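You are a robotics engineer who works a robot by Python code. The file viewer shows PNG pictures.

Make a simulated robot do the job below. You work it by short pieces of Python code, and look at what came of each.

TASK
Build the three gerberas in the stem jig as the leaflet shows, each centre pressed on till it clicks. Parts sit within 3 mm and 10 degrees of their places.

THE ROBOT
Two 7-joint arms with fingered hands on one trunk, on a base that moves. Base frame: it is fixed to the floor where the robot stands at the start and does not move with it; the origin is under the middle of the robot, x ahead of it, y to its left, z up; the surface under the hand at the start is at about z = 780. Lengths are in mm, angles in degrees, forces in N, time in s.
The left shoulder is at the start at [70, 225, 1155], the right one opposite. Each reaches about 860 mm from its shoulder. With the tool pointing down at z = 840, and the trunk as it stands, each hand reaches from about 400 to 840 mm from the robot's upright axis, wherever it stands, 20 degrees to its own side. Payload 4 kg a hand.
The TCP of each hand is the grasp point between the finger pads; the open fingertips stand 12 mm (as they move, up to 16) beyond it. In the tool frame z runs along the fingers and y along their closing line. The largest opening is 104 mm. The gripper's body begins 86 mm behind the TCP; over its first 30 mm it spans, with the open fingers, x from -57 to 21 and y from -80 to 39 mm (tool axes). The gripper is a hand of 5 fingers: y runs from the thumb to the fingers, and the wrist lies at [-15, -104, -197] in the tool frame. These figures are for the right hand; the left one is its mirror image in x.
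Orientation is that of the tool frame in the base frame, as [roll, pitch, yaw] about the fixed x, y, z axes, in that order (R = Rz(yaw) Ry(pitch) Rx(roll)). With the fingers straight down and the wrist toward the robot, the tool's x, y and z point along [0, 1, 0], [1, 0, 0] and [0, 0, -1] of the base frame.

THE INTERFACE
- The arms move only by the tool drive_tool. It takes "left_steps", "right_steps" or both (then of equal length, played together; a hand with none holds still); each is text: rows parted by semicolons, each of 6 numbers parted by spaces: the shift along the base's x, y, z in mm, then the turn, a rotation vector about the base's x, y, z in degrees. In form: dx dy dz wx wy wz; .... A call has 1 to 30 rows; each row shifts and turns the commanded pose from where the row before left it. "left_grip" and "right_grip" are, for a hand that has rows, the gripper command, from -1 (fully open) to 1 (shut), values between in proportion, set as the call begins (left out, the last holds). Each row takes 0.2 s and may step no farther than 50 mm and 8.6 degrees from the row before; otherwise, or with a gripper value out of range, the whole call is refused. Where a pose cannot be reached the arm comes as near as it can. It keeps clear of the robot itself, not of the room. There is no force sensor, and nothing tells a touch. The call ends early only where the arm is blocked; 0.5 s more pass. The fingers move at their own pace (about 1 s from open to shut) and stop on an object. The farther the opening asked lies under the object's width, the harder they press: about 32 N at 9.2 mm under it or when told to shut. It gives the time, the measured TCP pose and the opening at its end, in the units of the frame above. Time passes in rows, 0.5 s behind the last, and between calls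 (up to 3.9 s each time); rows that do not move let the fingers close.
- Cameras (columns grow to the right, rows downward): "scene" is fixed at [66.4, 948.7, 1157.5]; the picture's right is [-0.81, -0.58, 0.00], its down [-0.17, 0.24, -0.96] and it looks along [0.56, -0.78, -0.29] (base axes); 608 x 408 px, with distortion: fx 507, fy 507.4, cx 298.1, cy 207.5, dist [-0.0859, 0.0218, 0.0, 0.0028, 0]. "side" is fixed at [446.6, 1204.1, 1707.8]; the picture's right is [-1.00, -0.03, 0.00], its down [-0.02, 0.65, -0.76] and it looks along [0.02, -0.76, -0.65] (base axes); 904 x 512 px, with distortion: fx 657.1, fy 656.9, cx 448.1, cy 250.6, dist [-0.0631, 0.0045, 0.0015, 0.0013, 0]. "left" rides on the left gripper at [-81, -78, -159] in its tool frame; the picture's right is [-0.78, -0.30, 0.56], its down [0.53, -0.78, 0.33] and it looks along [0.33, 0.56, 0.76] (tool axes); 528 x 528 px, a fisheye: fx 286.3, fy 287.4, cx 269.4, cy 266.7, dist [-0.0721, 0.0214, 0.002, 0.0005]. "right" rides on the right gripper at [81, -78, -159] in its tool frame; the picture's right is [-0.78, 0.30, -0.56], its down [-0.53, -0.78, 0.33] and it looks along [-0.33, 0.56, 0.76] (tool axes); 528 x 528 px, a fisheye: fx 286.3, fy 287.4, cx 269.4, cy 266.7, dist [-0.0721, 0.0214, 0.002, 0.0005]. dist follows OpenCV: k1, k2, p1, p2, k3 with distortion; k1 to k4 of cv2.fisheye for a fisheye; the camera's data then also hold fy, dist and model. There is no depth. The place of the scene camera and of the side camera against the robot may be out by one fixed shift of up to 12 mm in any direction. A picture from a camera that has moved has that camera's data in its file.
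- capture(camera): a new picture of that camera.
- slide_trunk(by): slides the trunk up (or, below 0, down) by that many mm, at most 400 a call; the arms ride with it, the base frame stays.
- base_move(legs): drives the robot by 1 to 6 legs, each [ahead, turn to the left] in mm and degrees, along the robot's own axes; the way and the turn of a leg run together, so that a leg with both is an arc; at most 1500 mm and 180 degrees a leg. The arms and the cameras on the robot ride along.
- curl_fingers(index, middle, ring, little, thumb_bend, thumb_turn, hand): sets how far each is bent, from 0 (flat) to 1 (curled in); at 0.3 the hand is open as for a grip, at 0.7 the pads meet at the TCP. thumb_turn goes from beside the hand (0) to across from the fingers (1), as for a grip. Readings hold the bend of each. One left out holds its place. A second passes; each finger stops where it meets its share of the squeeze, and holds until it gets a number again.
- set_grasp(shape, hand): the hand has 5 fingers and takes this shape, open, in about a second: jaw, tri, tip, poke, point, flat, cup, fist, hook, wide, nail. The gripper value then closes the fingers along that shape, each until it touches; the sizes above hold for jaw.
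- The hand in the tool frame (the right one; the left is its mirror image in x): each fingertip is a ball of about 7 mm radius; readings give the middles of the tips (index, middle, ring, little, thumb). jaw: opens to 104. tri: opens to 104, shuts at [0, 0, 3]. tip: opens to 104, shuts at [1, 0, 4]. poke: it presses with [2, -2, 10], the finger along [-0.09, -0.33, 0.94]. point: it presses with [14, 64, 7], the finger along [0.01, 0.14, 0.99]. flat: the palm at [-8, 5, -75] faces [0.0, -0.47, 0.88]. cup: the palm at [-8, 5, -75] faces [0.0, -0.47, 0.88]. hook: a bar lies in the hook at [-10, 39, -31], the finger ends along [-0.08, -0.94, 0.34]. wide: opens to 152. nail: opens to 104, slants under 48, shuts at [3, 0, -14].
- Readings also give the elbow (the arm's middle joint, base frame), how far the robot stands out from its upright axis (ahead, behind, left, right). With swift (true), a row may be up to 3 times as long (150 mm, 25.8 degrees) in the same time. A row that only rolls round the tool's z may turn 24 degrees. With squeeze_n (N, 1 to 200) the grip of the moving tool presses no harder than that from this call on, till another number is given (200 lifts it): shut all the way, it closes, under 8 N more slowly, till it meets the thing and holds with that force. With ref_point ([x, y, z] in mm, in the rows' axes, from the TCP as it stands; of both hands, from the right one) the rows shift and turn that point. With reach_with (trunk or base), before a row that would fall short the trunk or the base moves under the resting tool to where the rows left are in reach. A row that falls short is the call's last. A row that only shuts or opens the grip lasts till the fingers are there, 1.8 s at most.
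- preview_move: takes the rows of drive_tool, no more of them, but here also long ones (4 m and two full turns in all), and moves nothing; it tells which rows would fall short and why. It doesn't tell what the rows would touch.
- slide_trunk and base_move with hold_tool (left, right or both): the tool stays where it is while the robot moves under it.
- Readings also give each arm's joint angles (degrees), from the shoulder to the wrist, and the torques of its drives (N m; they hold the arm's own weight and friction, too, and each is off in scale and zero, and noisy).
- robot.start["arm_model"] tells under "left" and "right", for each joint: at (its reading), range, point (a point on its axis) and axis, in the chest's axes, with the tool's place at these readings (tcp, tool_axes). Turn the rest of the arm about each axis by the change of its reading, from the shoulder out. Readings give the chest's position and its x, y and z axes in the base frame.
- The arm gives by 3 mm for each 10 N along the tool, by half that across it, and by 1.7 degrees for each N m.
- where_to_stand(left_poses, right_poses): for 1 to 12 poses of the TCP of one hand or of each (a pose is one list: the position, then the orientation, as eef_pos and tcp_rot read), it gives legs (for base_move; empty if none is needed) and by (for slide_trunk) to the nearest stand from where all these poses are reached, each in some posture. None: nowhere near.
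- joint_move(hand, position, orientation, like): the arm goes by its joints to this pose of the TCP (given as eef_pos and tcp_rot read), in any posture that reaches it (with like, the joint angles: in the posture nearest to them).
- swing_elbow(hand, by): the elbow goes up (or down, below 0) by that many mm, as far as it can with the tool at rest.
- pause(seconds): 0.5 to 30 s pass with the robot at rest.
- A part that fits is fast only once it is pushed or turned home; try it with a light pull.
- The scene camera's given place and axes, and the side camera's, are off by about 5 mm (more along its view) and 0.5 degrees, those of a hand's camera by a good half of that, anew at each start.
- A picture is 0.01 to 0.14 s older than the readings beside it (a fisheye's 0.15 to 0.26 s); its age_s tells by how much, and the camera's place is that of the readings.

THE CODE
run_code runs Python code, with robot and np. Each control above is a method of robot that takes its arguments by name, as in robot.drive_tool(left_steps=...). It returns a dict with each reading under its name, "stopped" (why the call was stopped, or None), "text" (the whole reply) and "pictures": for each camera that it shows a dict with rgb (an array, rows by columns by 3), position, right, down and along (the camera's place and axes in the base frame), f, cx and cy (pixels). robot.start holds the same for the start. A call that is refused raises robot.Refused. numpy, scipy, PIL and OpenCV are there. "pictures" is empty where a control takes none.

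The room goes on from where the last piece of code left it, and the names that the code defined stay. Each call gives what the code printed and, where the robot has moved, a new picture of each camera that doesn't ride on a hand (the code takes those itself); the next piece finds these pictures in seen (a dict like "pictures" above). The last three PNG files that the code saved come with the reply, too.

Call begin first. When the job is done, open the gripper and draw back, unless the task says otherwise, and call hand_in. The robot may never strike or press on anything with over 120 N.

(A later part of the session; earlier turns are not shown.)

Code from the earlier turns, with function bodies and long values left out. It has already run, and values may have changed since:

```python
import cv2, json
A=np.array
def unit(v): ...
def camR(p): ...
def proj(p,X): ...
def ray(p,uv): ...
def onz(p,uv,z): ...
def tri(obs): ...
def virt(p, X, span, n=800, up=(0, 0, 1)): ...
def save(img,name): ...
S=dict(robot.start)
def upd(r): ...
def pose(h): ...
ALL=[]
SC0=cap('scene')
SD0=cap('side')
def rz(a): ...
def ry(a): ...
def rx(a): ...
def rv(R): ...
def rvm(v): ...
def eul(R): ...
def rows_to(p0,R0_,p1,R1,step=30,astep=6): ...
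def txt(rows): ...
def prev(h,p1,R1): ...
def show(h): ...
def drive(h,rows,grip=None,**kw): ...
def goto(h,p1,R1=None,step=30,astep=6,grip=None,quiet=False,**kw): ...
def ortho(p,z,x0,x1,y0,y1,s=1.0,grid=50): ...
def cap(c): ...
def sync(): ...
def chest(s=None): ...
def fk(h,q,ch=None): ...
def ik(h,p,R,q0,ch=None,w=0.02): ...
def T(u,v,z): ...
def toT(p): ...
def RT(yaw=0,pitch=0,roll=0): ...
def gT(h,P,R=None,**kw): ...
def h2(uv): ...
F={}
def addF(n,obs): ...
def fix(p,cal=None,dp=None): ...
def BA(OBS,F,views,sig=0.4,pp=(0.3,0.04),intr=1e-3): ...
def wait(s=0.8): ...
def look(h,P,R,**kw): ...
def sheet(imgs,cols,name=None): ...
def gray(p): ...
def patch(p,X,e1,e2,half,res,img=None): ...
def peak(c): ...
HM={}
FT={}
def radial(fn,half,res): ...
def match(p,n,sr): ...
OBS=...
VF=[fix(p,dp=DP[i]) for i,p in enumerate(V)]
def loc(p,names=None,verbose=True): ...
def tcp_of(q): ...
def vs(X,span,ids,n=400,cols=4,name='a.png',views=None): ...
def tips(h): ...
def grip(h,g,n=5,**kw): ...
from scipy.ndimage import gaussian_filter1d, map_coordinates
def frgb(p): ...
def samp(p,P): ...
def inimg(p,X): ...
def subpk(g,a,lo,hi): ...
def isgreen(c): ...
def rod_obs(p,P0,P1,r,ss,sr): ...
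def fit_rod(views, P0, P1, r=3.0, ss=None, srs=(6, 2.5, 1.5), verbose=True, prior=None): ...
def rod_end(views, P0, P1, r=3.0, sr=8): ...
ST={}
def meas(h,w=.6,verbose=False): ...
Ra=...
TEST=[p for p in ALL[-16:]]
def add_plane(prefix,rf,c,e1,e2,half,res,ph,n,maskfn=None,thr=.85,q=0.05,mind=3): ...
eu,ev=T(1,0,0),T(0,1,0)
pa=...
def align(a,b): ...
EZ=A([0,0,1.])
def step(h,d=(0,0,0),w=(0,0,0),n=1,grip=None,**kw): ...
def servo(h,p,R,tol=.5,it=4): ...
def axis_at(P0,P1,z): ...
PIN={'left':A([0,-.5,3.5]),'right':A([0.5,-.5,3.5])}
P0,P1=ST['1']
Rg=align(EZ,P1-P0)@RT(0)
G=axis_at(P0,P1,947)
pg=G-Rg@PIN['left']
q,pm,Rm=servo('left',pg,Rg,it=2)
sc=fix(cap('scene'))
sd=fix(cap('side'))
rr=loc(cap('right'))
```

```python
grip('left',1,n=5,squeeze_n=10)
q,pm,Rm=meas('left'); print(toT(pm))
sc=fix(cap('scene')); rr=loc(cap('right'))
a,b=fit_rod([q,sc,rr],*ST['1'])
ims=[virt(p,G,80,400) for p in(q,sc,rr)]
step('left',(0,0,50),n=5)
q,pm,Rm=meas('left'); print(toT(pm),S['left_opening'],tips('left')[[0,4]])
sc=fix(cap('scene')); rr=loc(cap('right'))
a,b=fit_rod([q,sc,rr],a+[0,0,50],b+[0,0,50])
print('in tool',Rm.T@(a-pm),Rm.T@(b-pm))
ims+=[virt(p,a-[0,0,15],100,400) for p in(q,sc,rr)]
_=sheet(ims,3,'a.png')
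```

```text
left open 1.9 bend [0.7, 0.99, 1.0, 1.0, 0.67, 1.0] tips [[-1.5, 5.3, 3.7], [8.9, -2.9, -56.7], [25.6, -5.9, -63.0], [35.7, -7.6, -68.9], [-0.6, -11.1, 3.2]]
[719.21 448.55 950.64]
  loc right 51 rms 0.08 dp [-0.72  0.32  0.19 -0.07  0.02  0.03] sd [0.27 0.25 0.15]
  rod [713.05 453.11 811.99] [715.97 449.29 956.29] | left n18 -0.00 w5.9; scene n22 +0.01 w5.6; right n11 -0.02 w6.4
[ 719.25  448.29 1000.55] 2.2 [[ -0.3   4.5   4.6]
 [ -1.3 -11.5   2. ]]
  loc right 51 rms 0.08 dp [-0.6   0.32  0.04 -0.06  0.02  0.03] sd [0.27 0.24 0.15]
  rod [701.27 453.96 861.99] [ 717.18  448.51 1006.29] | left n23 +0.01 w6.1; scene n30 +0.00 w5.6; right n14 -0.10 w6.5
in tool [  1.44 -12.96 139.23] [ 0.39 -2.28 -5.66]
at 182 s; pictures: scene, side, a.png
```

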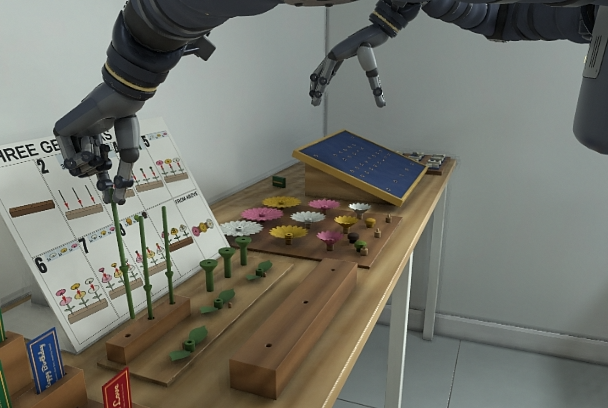

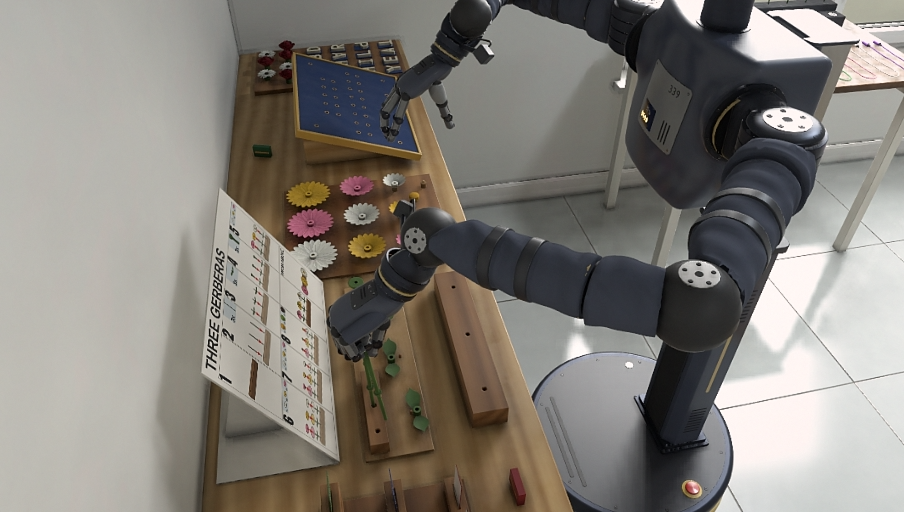

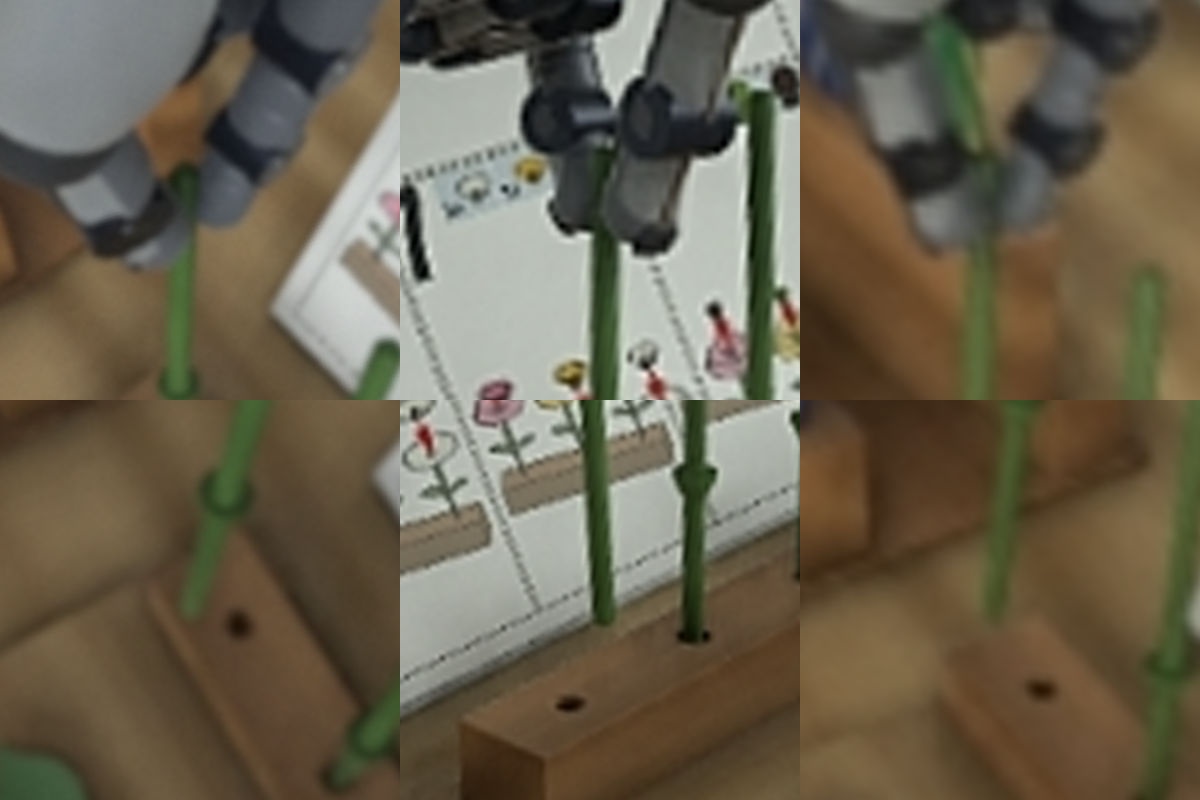

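```python
d=unit(a-b)
print(rod_end([q,sc,rr],b,a+d*25))
e=np.median([x[1] for x in rod_end([q,sc,rr],b,a+d*25)]); tipw=a+d*(25+e-.5); print('tip',toT(tipw))
HELD=dict(tip=Rm.T@(tipw-pm),d=Rm.T@d); print(HELD)
gT('right',(570,-30,900),RT(45,-15))
Rp=align(RT(-15)@HELD['d'],-EZ)@RT(-15)
def tcp_for(X,R,off): return X-R@off
goto('left',tcp_for(T(600,430,870),Rp,HELD['tip']),Rp,step=20)
goto('left',tcp_for(T(540,200,870),Rp,HELD['tip']),Rp,step=25)
goto('left',tcp_for(F['J3']+[0,0,12],Rp,HELD['tip']),Rp,step=15)
def views(h='left',others=('right','scene','side')):
    wait(.6); out=[]
    for c in (h,)+tuple(others):
        out.append(loc(cap(c),verbose=False) if c in HM else fix(cap(c)))
    return out
vw=views(); pm,Rm=tcp_of(vw[0]); print([v.get('n') for v in vw])
tp=pm+Rm@HELD['tip']; a,b=fit_rod(vw,tp,tp-Rm@HELD['d']*150)
print(rod_end(vw,b,a),toT(F['J3']))
_=sheet([virt(p,F['J3']+[0,0,10],60,400) for p in vw],4,'a.png')
```

```text
[('scene', np.float64(-3.55), np.float64(0.41))]
tip [698.98 454.75 841.18]
{'tip': array([  1.59, -14.5 , 160.12]), 'd': array([ 0.01, -0.07,  1.  ])}
right [570.37 -29.44 899.7 ] err [ 0.37  0.56 -0.3 ] q [ 68.  71. -97. 111.  76. -15.  -5.] elb [ 254. -330. 1188.] open 103.8 zc 1238.8
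left pos [ 484.6  558.1 1031.3] err [-0.14 -0.43  0.54] rerr [ 0.21 -0.29  0.02] open 2.2
left pos [ 480.6  320.6 1031.3] err [ 0.1  -0.27  0.54] rerr [ 0.31 -0.19  0.02] open 0.7
left pos [477.6 280.6 992.8] err [-0.64 -0.75  0.78] rerr [ 0.21 -0.19  0.02] open 0.0
[34, 43, None, None]
  rod [530.3  163.62 830.38] [527.22 162.75 980.38] | left n29 -0.06 w5.5; right n21 +0.13 w5.9; scene n13 +0.30 w5.1; side n25 +0.10 w5.7
[] [528.51 162.12 819.26]
at 191 s; pictures: scene, side, a.png
```

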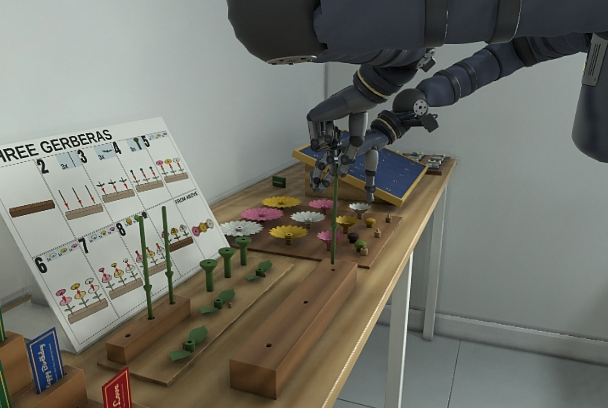

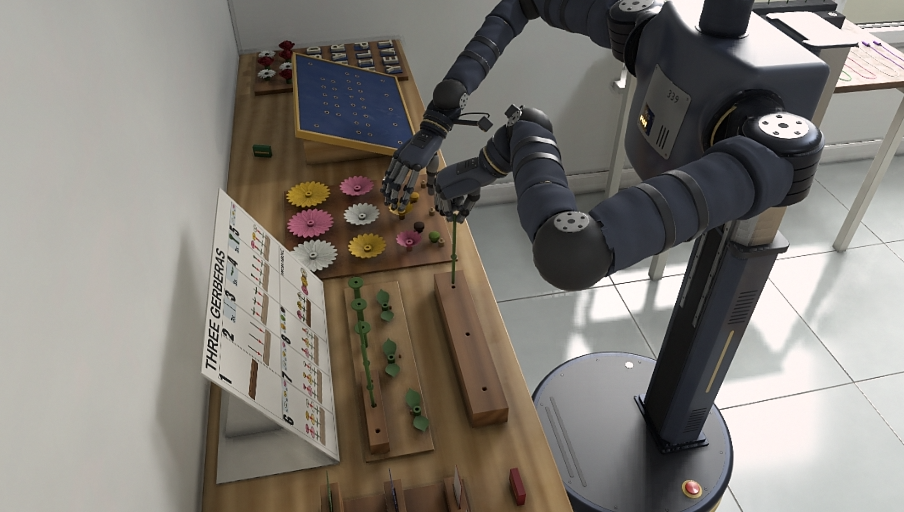

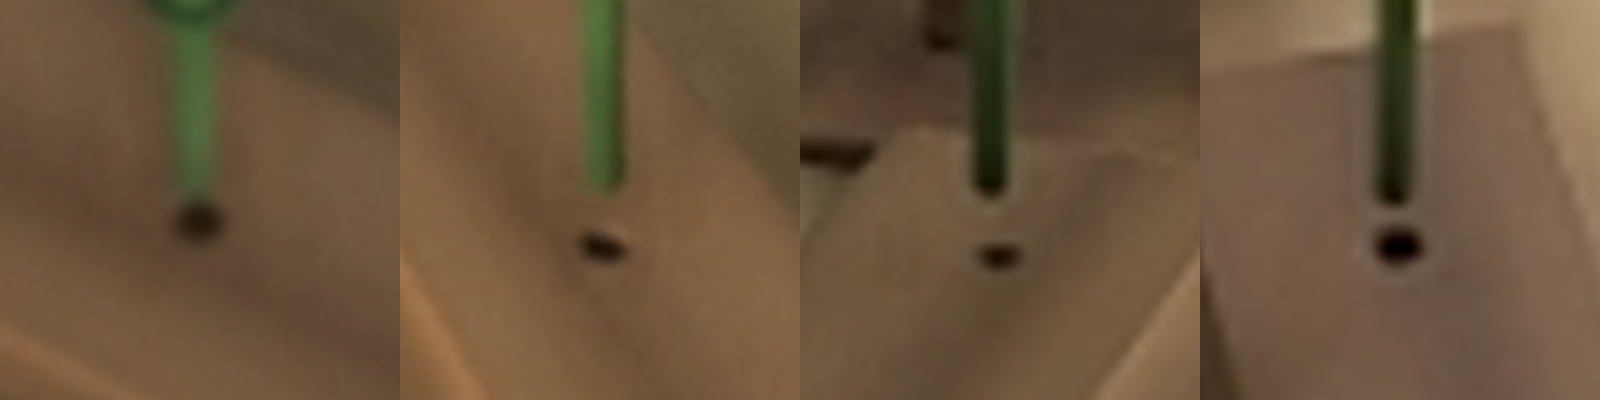

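```python
def top(p,X,half,n=300,marks=()):
    a=np.linspace(half,-half,n); P=X+a[:,None,None]*eu+a[None,:,None]*ev
    im=np.clip(samp(p,P),0,255).astype(np.uint8).copy()
    for r in marks: cv2.circle(im,((n-1)*8,(n-1)*8),int(r/half*n/2*16),(0,255,255),1,cv2.LINE_AA,4)
    return im
ims=[]
for j in('J1','J2','J3'):
    c=sorted([(np.linalg.norm(p['position']-F[j])/ (unit(p['position']-F[j])[2]),i) for i,p in enumerate(VF) if (j,i) in {(o[0],o[1]) for o in OBS}])[:5]
    print(j,c)
    for _,i in c:
        im=top(VF[i],F[j],10,300,(3,5.5)); ims.append(np.clip(im*1.6,0,255).astype(np.uint8))
_=sheet(ims,5,'a.png')
```

```text
J1 [(np.float64(268.6893683540353), 11), (np.float64(293.6868922112815), 10), (np.float64(331.3158371108434), 24), (np.float64(337.41575285300127), 6), (np.float64(344.70632378764475), 7)]
J2 [(np.float64(256.18349785429564), 11), (np.float64(257.3598574415951), 23), (np.float64(264.7006886511445), 10), (np.float64(265.05788713174206), 24), (np.float64(286.7934580282358), 9)]
J3 [(np.float64(263.73585374302354), 12), (np.float64(284.66945293497304), 23), (np.float64(288.5267649303146), 19), (np.float64(295.19504973317856), 15), (np.float64(310.5730344513071), 17)]
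at 191 s; pictures: a.png
```

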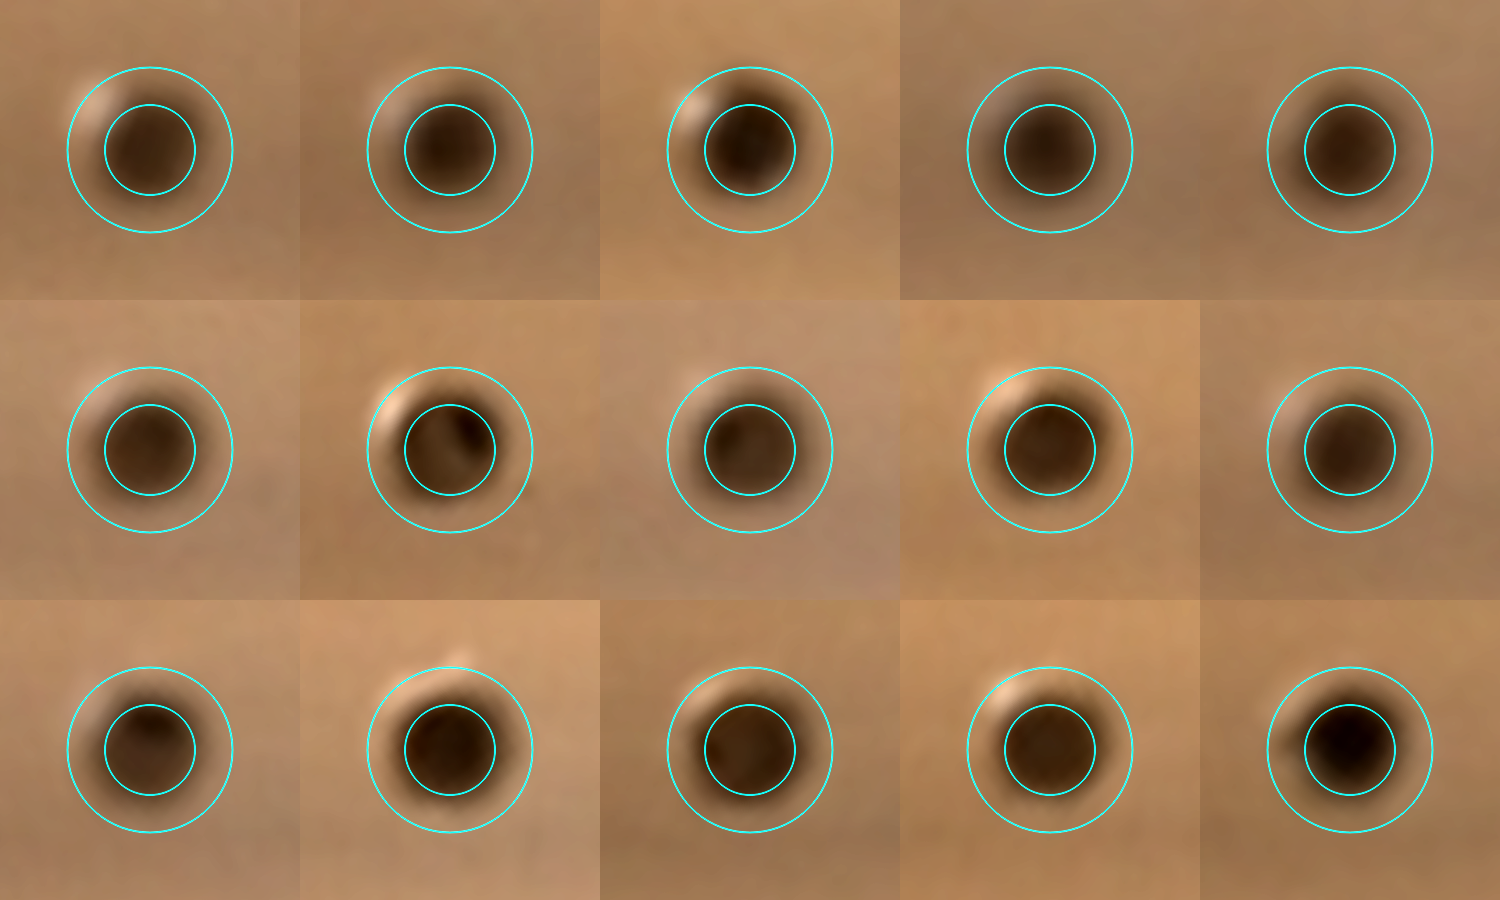

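```python
def stem_meas(h='left',others=('right','scene','side'),smin=3,verbose=True):
    vw=views(h,others); pm,Rm=tcp_of(vw[0])
    tp=pm+Rm@HELD['tip']; a,b=fit_rod(vw,tp,tp-Rm@HELD['d']*150,ss=np.arange(smin,146,3.),verbose=verbose)
    HELD['tip']=Rm.T@(a-pm); HELD['d']=Rm.T@unit(a-b)
    return vw,pm,Rm,a,b
def stem_align(Xt,h='left',tol=.35,it=6,**kw):
    for i in range(it):
        vw,pm,Rm,a,b=stem_meas(h,**kw); W=align(a-b,-EZ); e=Xt-a; w=rv(W)
        print('  tip err',toT(e),'tilt',toT(w),'open',S[h+'_opening'])
        if np.linalg.norm(e[:2])<tol and abs(e[2])<1 and np.linalg.norm(w)<.7: break
        if i==it-1: break
        if np.linalg.norm(w)<.5: W=np.eye(3); w=w*0
        step(h,Xt+W@(pm-a)-pm,w,n=2)
    return vw
vw=stem_align(F['J3']+[0,0,8],tol=.6)
vw=stem_align(F['J3']+[0,0,3])
_=sheet([virt(p,F['J3']+[0,0,5],40,400) for p in vw],4,'a.png')
```

```text
rod [530.22 163.63 830.41] [527.39 162.95 980.41] | left n33 -0.05 w5.8; right n29 +0.07 w6.0; scene n18 +0.08 w5.0; side n28 +0.15 w5.8
  tip err [-1.71 -1.51 -3.15] tilt [-0.26  1.08  0.  ] open 0.0
  rod [529.1  161.59 827.73] [529.02 162.23 977.73] | left n35 -0.05 w5.4; right n24 +0.16 w6.0; scene n17 +0.26 w5.0; side n19 +0.20 w5.5
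  tip err [-0.59  0.53 -0.47] tilt [0.25 0.03 0.  ] open 0.0
  rod [528.76 162.08 827.32] [528.57 162.51 977.32] | left n29 -0.04 w5.2; right n24 +0.09 w5.9; scene n18 +0.11 w4.9; side n34 +0.06 w5.6
  tip err [-0.25  0.04 -0.06] tilt [0.16 0.07 0.  ] open 0.0
  rod [528.8  162.08 827.31] [528.57 162.48 977.31] | left n29 -0.03 w5.7; right n25 +0.07 w5.9; scene n17 +0.10 w5.0; side n32 +0.07 w5.6
  tip err [-0.29  0.04 -5.05] tilt [0.15 0.09 0.  ] open 0.0
  rod [528.02 162.79 822.71] [527.9  162.4  972.71] | left n32 -0.07 w5.5; right n26 +0.14 w5.9; scene n19 +0.01 w5.2; side n32 +0.19 w6.1
  tip err [ 0.48 -0.68 -0.45] tilt [-0.15  0.05  0.  ] open 0.0
  rod [528.13 162.62 822.49] [528.25 162.45 972.49] | left n37 -0.04 w5.4; right n26 +0.08 w6.0; scene n18 +0.08 w5.0; side n35 +0.07 w6.3
  tip err [ 0.38 -0.5  -0.23] tilt [-0.07 -0.05  0.  ] open 0.0
  rod [528.63 161.7  822.07] [529.04 161.53 972.07] | left n34 -0.07 w5.6; right n26 +0.08 w5.9; scene n17 +0.18 w5.0; side n18 +0.13 w5.4
  tip err [-0.12  0.42  0.19] tilt [-0.06 -0.16  0.  ] open 0.0
  rod [528.6  161.61 822.04] [529.14 161.79 972.04] | left n38 -0.04 w5.5; right n25 +0.09 w5.9; scene n18 +0.14 w5.0; side n23 +0.10 w5.4
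  tip err [-0.09  0.51  0.22] tilt [ 0.07 -0.21  0.  ] open 0.0
  rod [528.5  162.47 821.94] [528.93 162.25 971.94] | left n30 -0.05 w5.4; right n24 +0.08 w6.0; scene n21 +0.06 w5.0; side n30 +0.04 w5.4
  tip err [ 0.01 -0.36  0.32] tilt [-0.09 -0.17  0.  ] open 0.0
at 200 s; pictures: scene, side, a.png
```

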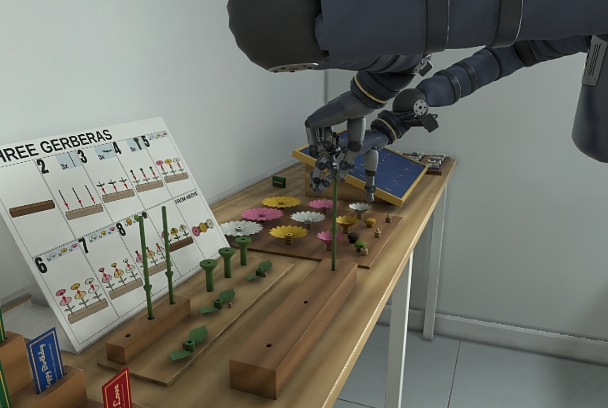

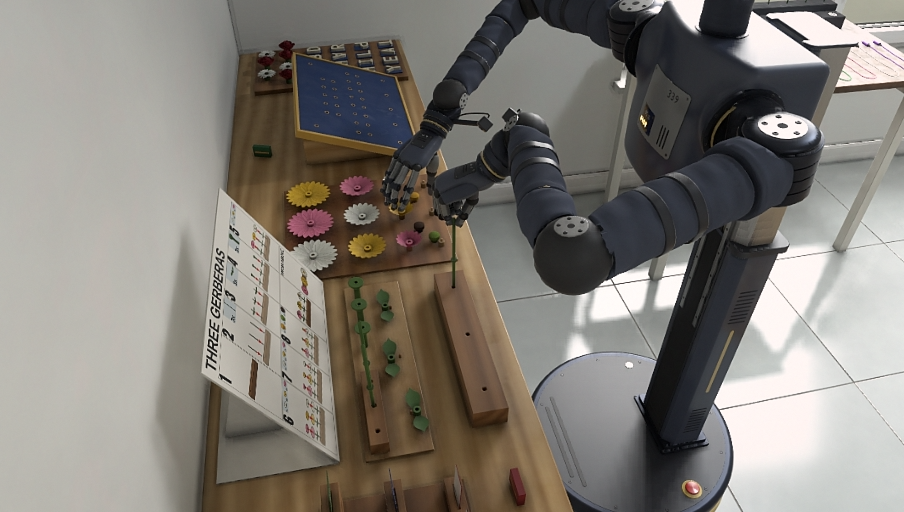

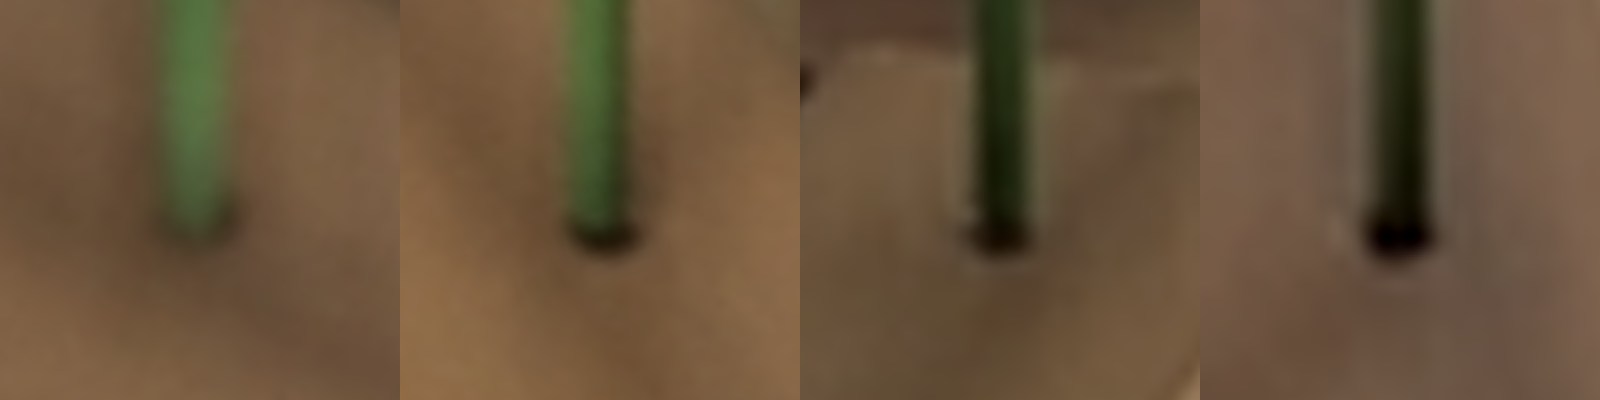

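```python
def collar(p,P0,P1,z0,z1):
    zs=np.arange(z0,z1,.25); X=A([axis_at(P0,P1,z) for z in zs]); n=unit(np.cross(P1-P0,X.mean(0)-p['position']))
    def g(o): 
        c=samp(p,X[None]+A(o)[:,None,None]*n); return (c[...,1]-c[...,0]).mean(0)
    s=gaussian_filter1d(g([-4.3,-3.9,3.9,4.3])-g([-8,-7.5,7.5,8]),4); return zs[s.argmax()].round(2)
def stem_state(h='left'):
    vw=views(h); pm,Rm=tcp_of(vw[0]); tp=pm+Rm@HELD['tip']; s0=max(3,824-tp[2])
    a,b=fit_rod(vw,tp,tp-Rm@HELD['d']*150,ss=np.arange(s0,146,3.))
    print('tcp',toT(pm),'collar-tip',[(p['cam'],(collar(p,a,b,tp[2]+40,tp[2]+85)-tp[2]).round(1)) for p in vw],'tipz',tp[2].round(1),'tq',S[h+'_joint torques'])
    return vw
vw=stem_state()
step('left',(0,0,-9),n=6)
vw=stem_state()
_=sheet([virt(p,F['J3']+[0,0,25],90,400) for p in vw],4,'a.png')
```

```text
rod [528.52 162.54 821.99] [528.94 162.4  971.99] | left n35 -0.06 w5.5; right n26 +0.09 w5.9; scene n22 +0.13 w5.0; side n30 -0.00 w5.4
tcp [531.   160.31 982.76] collar-tip [('left', np.float64(66.0)), ('right', np.float64(67.2)), ('scene', np.float64(66.5)), ('side', np.float64(69.5))] tipz 822.0 tq [16.85, -0.16, 5.89, 0.84, -0.7, 0.04, 0.02]
  rod [529.55 162.86 813.03] [529.26 162.47 963.03] | left n33 -0.04 w5.4; right n25 +0.11 w6.0; scene n24 +0.09 w5.0; side n13 +0.34 w5.6
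tcp [531.26 160.28 973.8 ] collar-tip [('left', np.float64(64.5)), ('right', np.float64(66.5)), ('scene', np.float64(69.0)), ('side', np.float64(69.7))] tipz 813.0 tq [16.91, -0.21, 5.96, 0.74, -0.72, 0.05, 0.02]
at 203 s; pictures: scene, side, a.png
```

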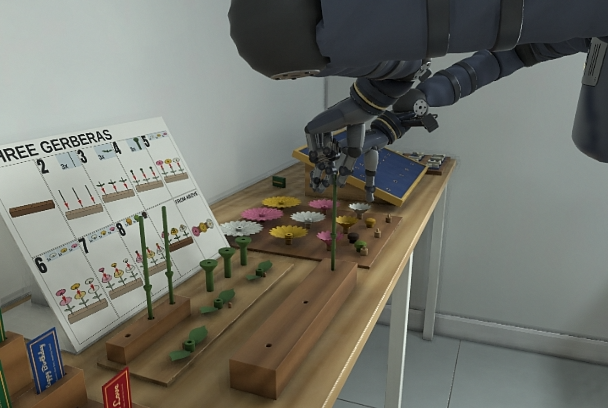

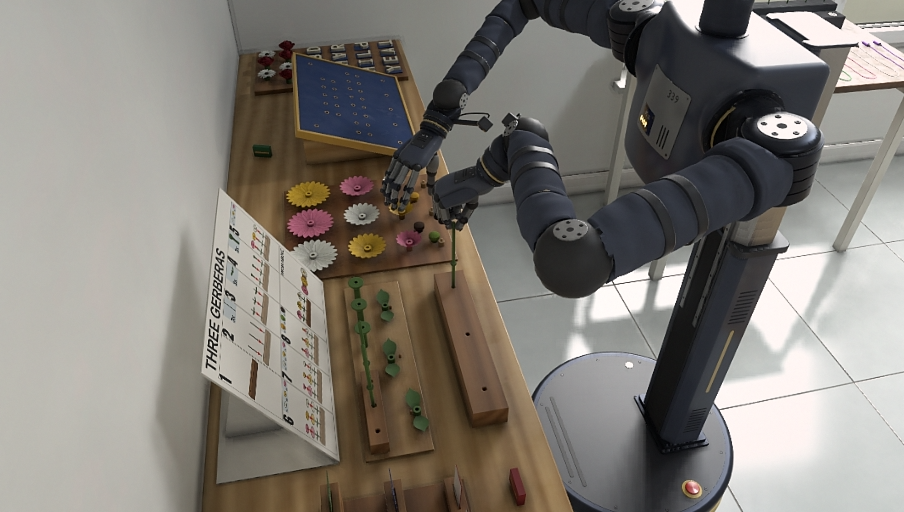

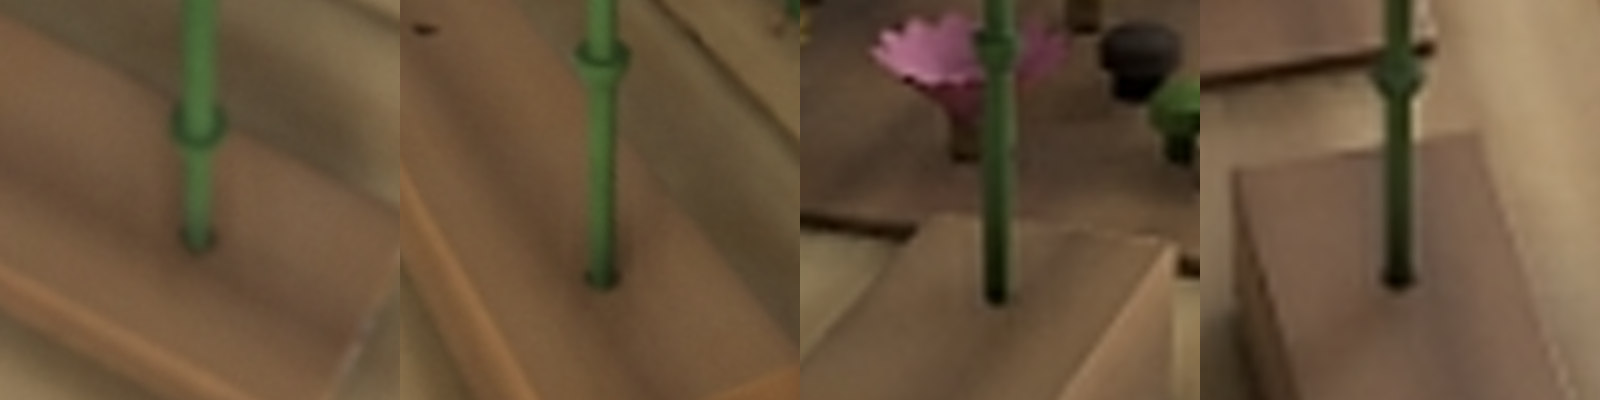

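```python
def jac(h):
    q=A(S[h+'_joint angles'],float); p0,R0_,_=fk(h,q); J=[]
    for i in range(7):
        q2=q.copy(); q2[i]+=.1; p,R,_=fk(h,q2); J.append((p-p0)/1000/np.radians(.1))
    return A(J)
TQ={}
def tare(h): TQ[h]=A(S[h+'_joint torques'],float)
def force(h):
    # force of the surroundings on the hand, table frame
    return toT(np.linalg.lstsq(jac(h),-(A(S[h+'_joint torques'])-TQ[h]),rcond=None)[0])
tare('left')
step('left',T(-.6,-.4,-3),n=2); print(force('left'))
z=810
for i in range(12):
    step('left',(0,0,-2.5),n=2); z-=2.5; f=force('left'); print(z,toT(pose('left')[0]),f)
    if f[2]>3: break
vw=stem_state()
_=sheet([virt(p,F['J3']+[0,0,25],90,400) for p in vw],4,'a.png')
```

```text
[0.03 1.28 1.44]
807.5 [531.27 158.93 969.3 ] [ 0.38 -0.27  0.61]
805.0 [530.73 160.09 966.5 ] [ 0.85 -0.06  0.71]
802.5 [532.53 158.21 964.5 ] [-0.25  0.69  1.38]
800.0 [531.28 160.27 960.5 ] [-0.33  0.18  1.6 ]
797.5 [529.88 159.16 960.  ] [0.01 1.35 1.25]
795.0 [530.68 159.07 957.5 ] [ 0.07 -0.01  1.  ]
792.5 [532.67 159.62 954.9 ] [0.15 1.16 1.54]
790.0 [530.78 159.87 951.7 ] [ 1.77 -1.48  0.02]
787.5 [531.12 159.17 949.8 ] [0.38 0.88 1.87]
785.0 [531.24 159.25 947.  ] [0.74 0.85 0.78]
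782.5 [531.39 159.42 945.1 ] [ 0.89 -0.18 -0.19]
780.0 [531.63 158.74 942.5 ] [ 2.81 -2.41 -1.03]
  rod [529.26 161.51 782.  ] [533.22 167.15 931.99] | left n16 -0.06 w5.2; right n13 +0.16 w5.9; scene n18 +0.09 w4.8; side n9 +0.09 w5.5
tcp [530.76 159.95 942.77] collar-tip [('left', np.float64(75.5)), ('right', np.float64(76.0)), ('scene', np.float64(76.0)), ('side', np.float64(77.3))] tipz 782.0 tq [16.97, -0.01, 5.57, 1.17, -0.7, 0.01, 0.04]
at 213 s; pictures: scene, side, a.png
```

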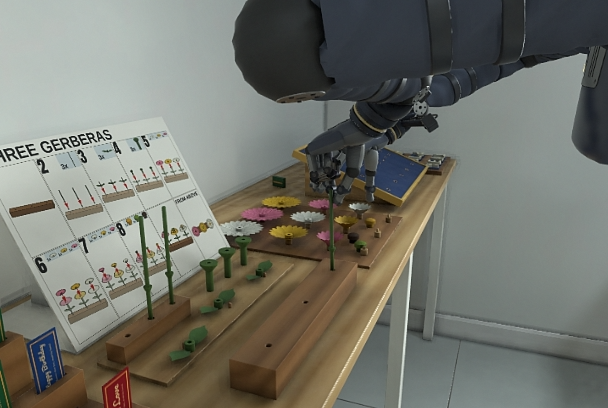

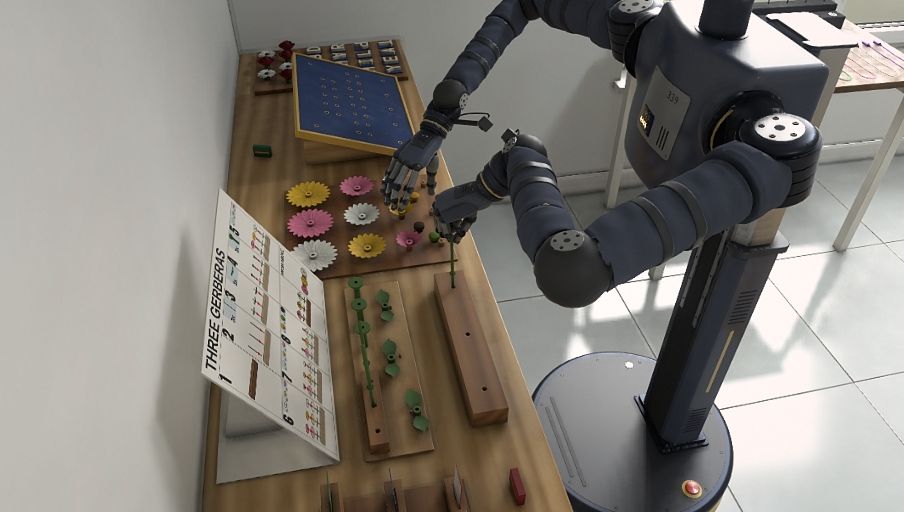

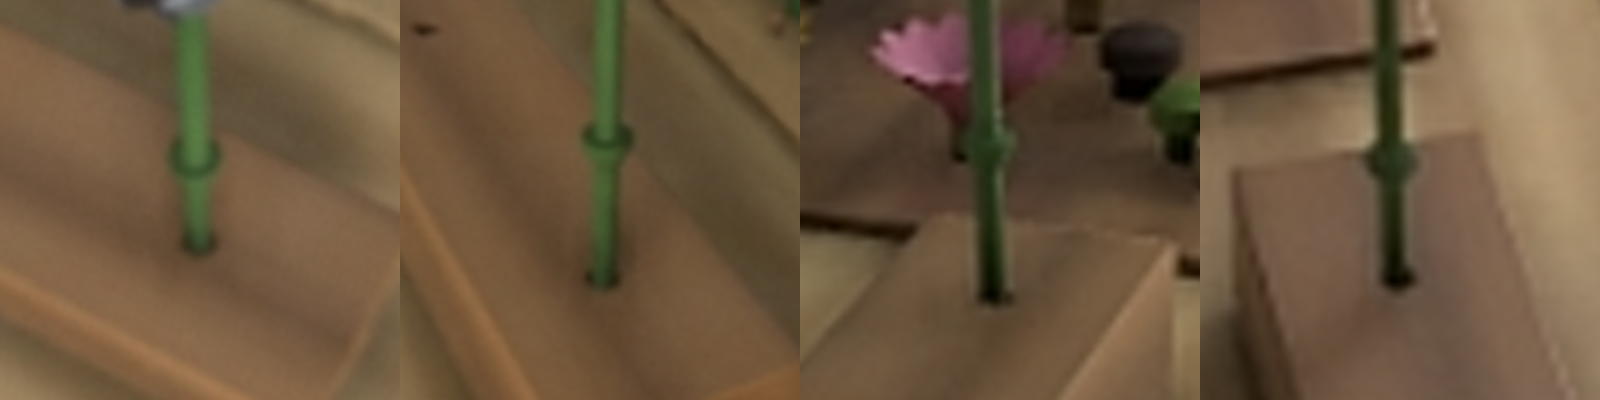

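```python
print(tips('left'),S['left_opening'],S['left_bend'])
pm,Rm=tcp_of(vw[0])
_=sheet([virt(p,pm,70,400) for p in vw],4,'a.png')
a,b=fit_rod(vw,T(529.5,162,820),T(534,168,960),ss=np.arange(3,130,3.))
print(Rm.T@(axis_at(a,b,pm[2]-3.5)-pm))
```

```text
[[ -2.1   3.1   4.3]
 [  9.1  -2.  -58.8]
 [ 24.9  -4.4 -65.3]
 [ 37.4  -5.5 -69.3]
 [ -0.5  -7.1   2.1]] 0.1 [0.7, 1.0, 1.0, 1.0, 0.7, 1.0]
  rod [530.29 163.23 820.  ] [533.99 167.08 960.  ] | left n18 -0.08 w5.3; right n12 +0.13 w6.0; scene n23 +0.08 w5.3; side n14 +0.13 w5.5
[7.08 0.68 3.44]
at 213 s; pictures: a.png
```

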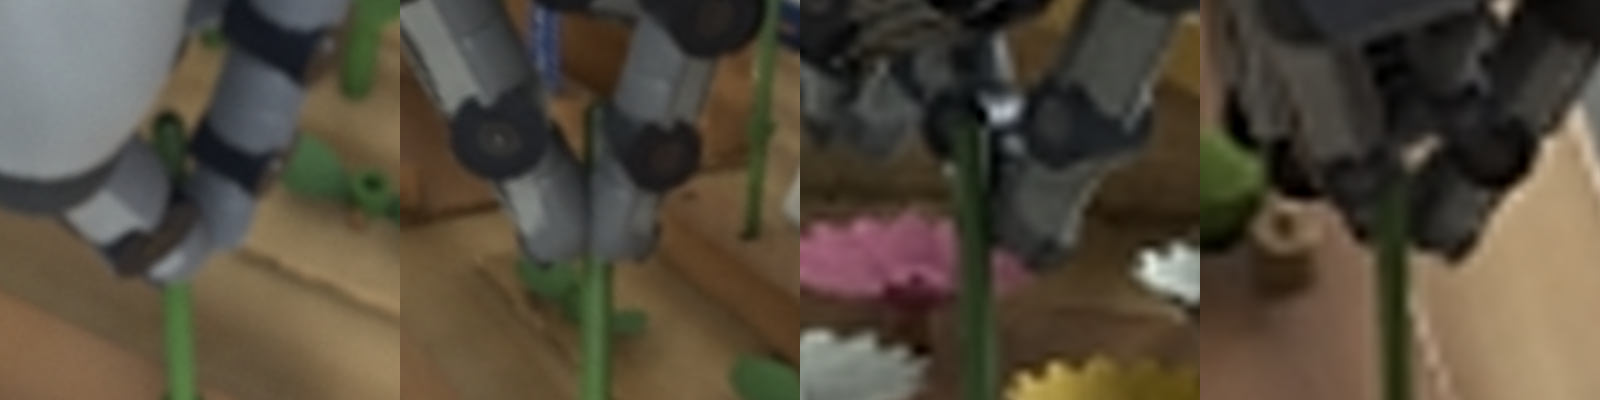

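```python
grip('left',.55,n=4); step('left',(0,0,45),n=4)
vw=views()
a,b=fit_rod(vw,T(530,163,820),T(534,167,962),ss=np.arange(3,138,3.))
print(rod_end(vw,a,b),[(p['cam'],collar(p,a,b,840,880)) for p in vw])
_=sheet([virt(p,axis_at(a,b,z),60,400) for z in(830,955) for p in vw],4,'a.png')
for k in '23': print([(p['cam'],collar(p,*ST[k],830,880)) for p in (VF[0],VF[23],VF[24])])
```

```text
left open 23.4 bend [0.61, 0.93, 0.95, 0.96, 0.61, 1.0] tips [[0.1, 17.8, 4.3], [8.9, -2.7, -47.8], [24.9, -6.5, -54.7], [36.8, -9.1, -60.8], [-0.1, -20.6, 3.0]]
  rod [530.15 163.42 820.  ] [534.34 167.81 962.  ] | left n27 -0.09 w5.4; right n16 +0.22 w6.1; scene n22 +0.29 w5.4; side n18 +0.04 w5.5
[('left', np.float64(-2.9), np.float64(1.3)), ('right', np.float64(-5.01), np.float64(0.25))] [('left', np.float64(857.25)), ('right', np.float64(857.75)), ('scene', np.float64(879.75)), ('side', np.float64(859.5))]
[('scene', np.float64(860.5)), ('right', np.float64(857.25)), ('right', np.float64(859.0))]
[('scene', np.float64(858.75)), ('right', np.float64(856.25)), ('right', np.float64(857.0))]
at 216 s; pictures: scene, side, a.png
```

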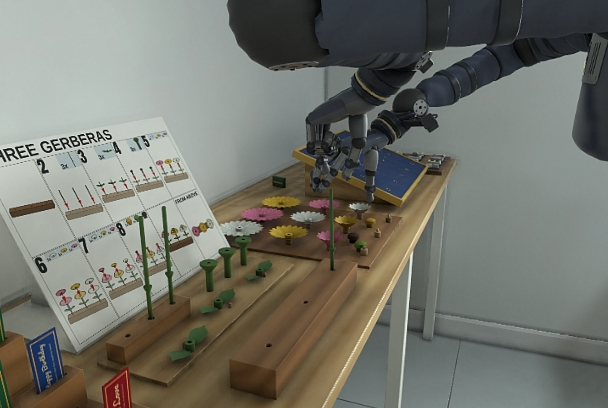

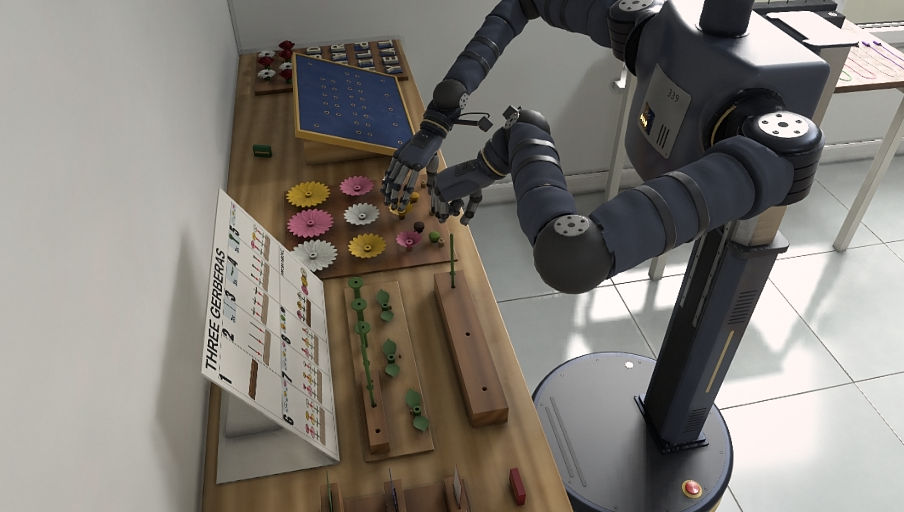

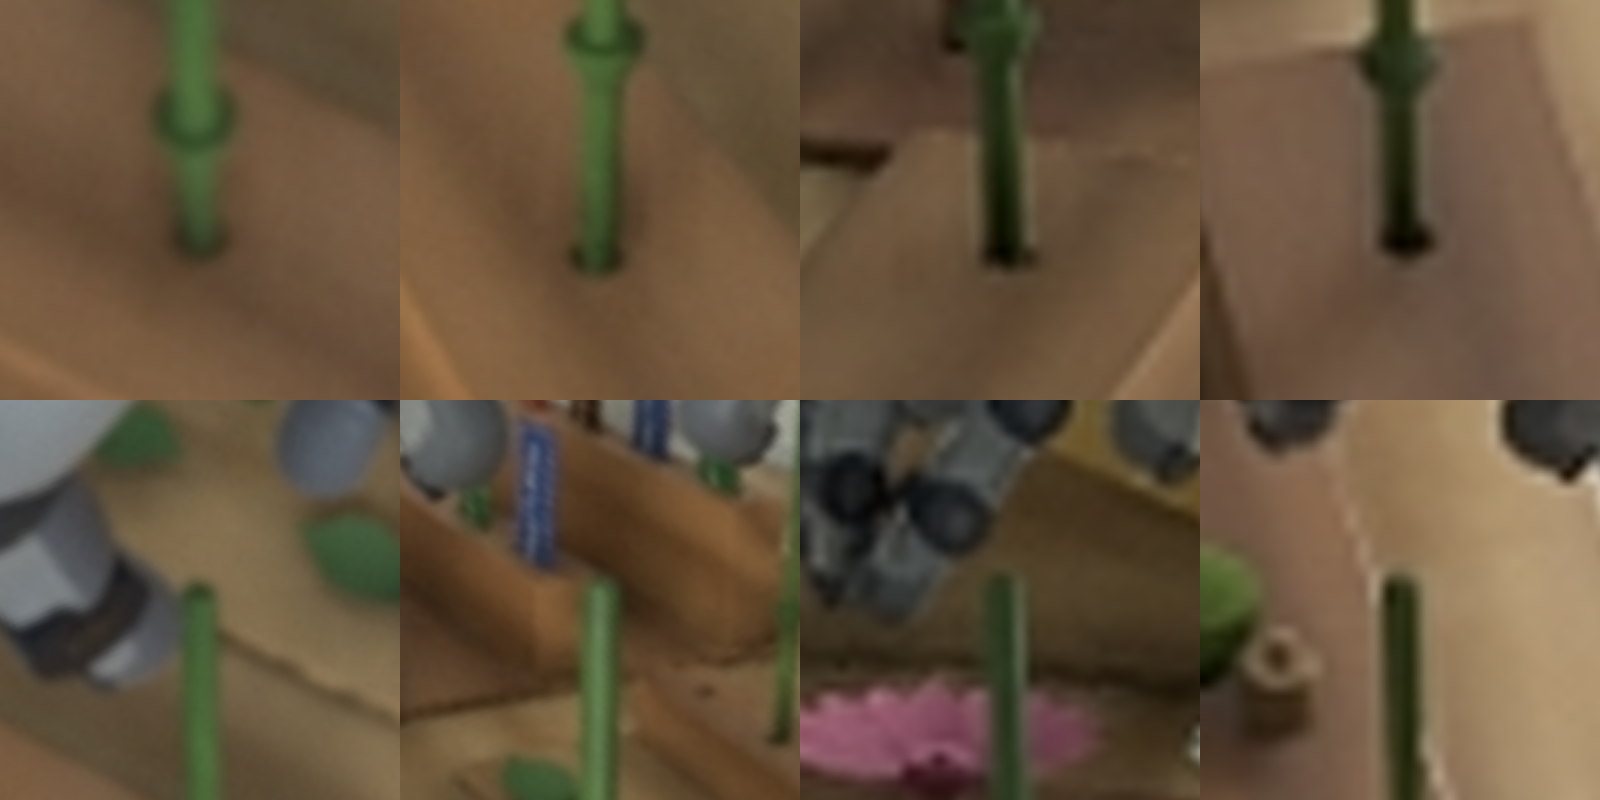

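```python
for p in vw:
    for j in('J1','J2'):
        FT[j]=FT[j][:5]+(.7,)
        t,e1,e2,half,res,thr=FT[j]; im,ok=patch(p,F[j],e1,e2,half+3,res); k=peak(cv2.matchTemplate(im,t,cv2.TM_CCOEFF_NORMED))
        if ok and k: print(p['cam'],j,toT([k[0]*res,k[1]*res,0])[:2],round(k[2],2))
for p in VF[:2]:
    for j in('J1','J2','J3'):
        t,e1,e2,half,res,thr=FT[j]; im,ok=patch(p,F[j],e1,e2,half+3,res); k=peak(cv2.matchTemplate(im,t,cv2.TM_CCOEFF_NORMED))
        if ok and k: print('start',p['cam'],j,toT([k[0]*res,k[1]*res,0])[:2],round(k[2],2))
ims=[np.clip(top(p,F['J3'],10,400,(3.7,))*1.6,0,255).astype(np.uint8) for p in vw]
d=np.clip(128+3*(vw[2]['rgb'].astype(int)-SC0['rgb']),0,255).astype(np.uint8)[230:408,190:390]
d2=np.clip(128+3*(vw[3]['rgb'].astype(int)-SD0['rgb']),0,255).astype(np.uint8)[250:450,380:580]
_=sheet(ims,4,'a.png');_=sheet([cv2.resize(x,None,fx=4,fy=4) for x in(d,d2)],2,'b.png')
```

```text
left J1 [-0.33  0.07] 0.93
left J2 [-0.53  0.26] 0.92
right J1 [-0.73  1.03] 0.81
right J2 [0.21 0.69] 0.93
scene J1 [ 0.29 -0.06] 0.94
scene J2 [ 0.36 -0.8 ] 0.93
side J1 [0.24 0.21] 0.95
side J2 [ 0.15 -0.1 ] 0.96
start scene J1 [ 0.23 -0.  ] 0.93
start scene J2 [ 0.28 -0.71] 0.9
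start scene J3 [ 0.41 -1.27] 0.9
start side J1 [0.09 0.33] 0.94
start side J2 [ 0.39 -0.02] 0.95
start side J3 [ 0.04 -0.21] 0.97
at 216 s; pictures: a.png, b.png
```

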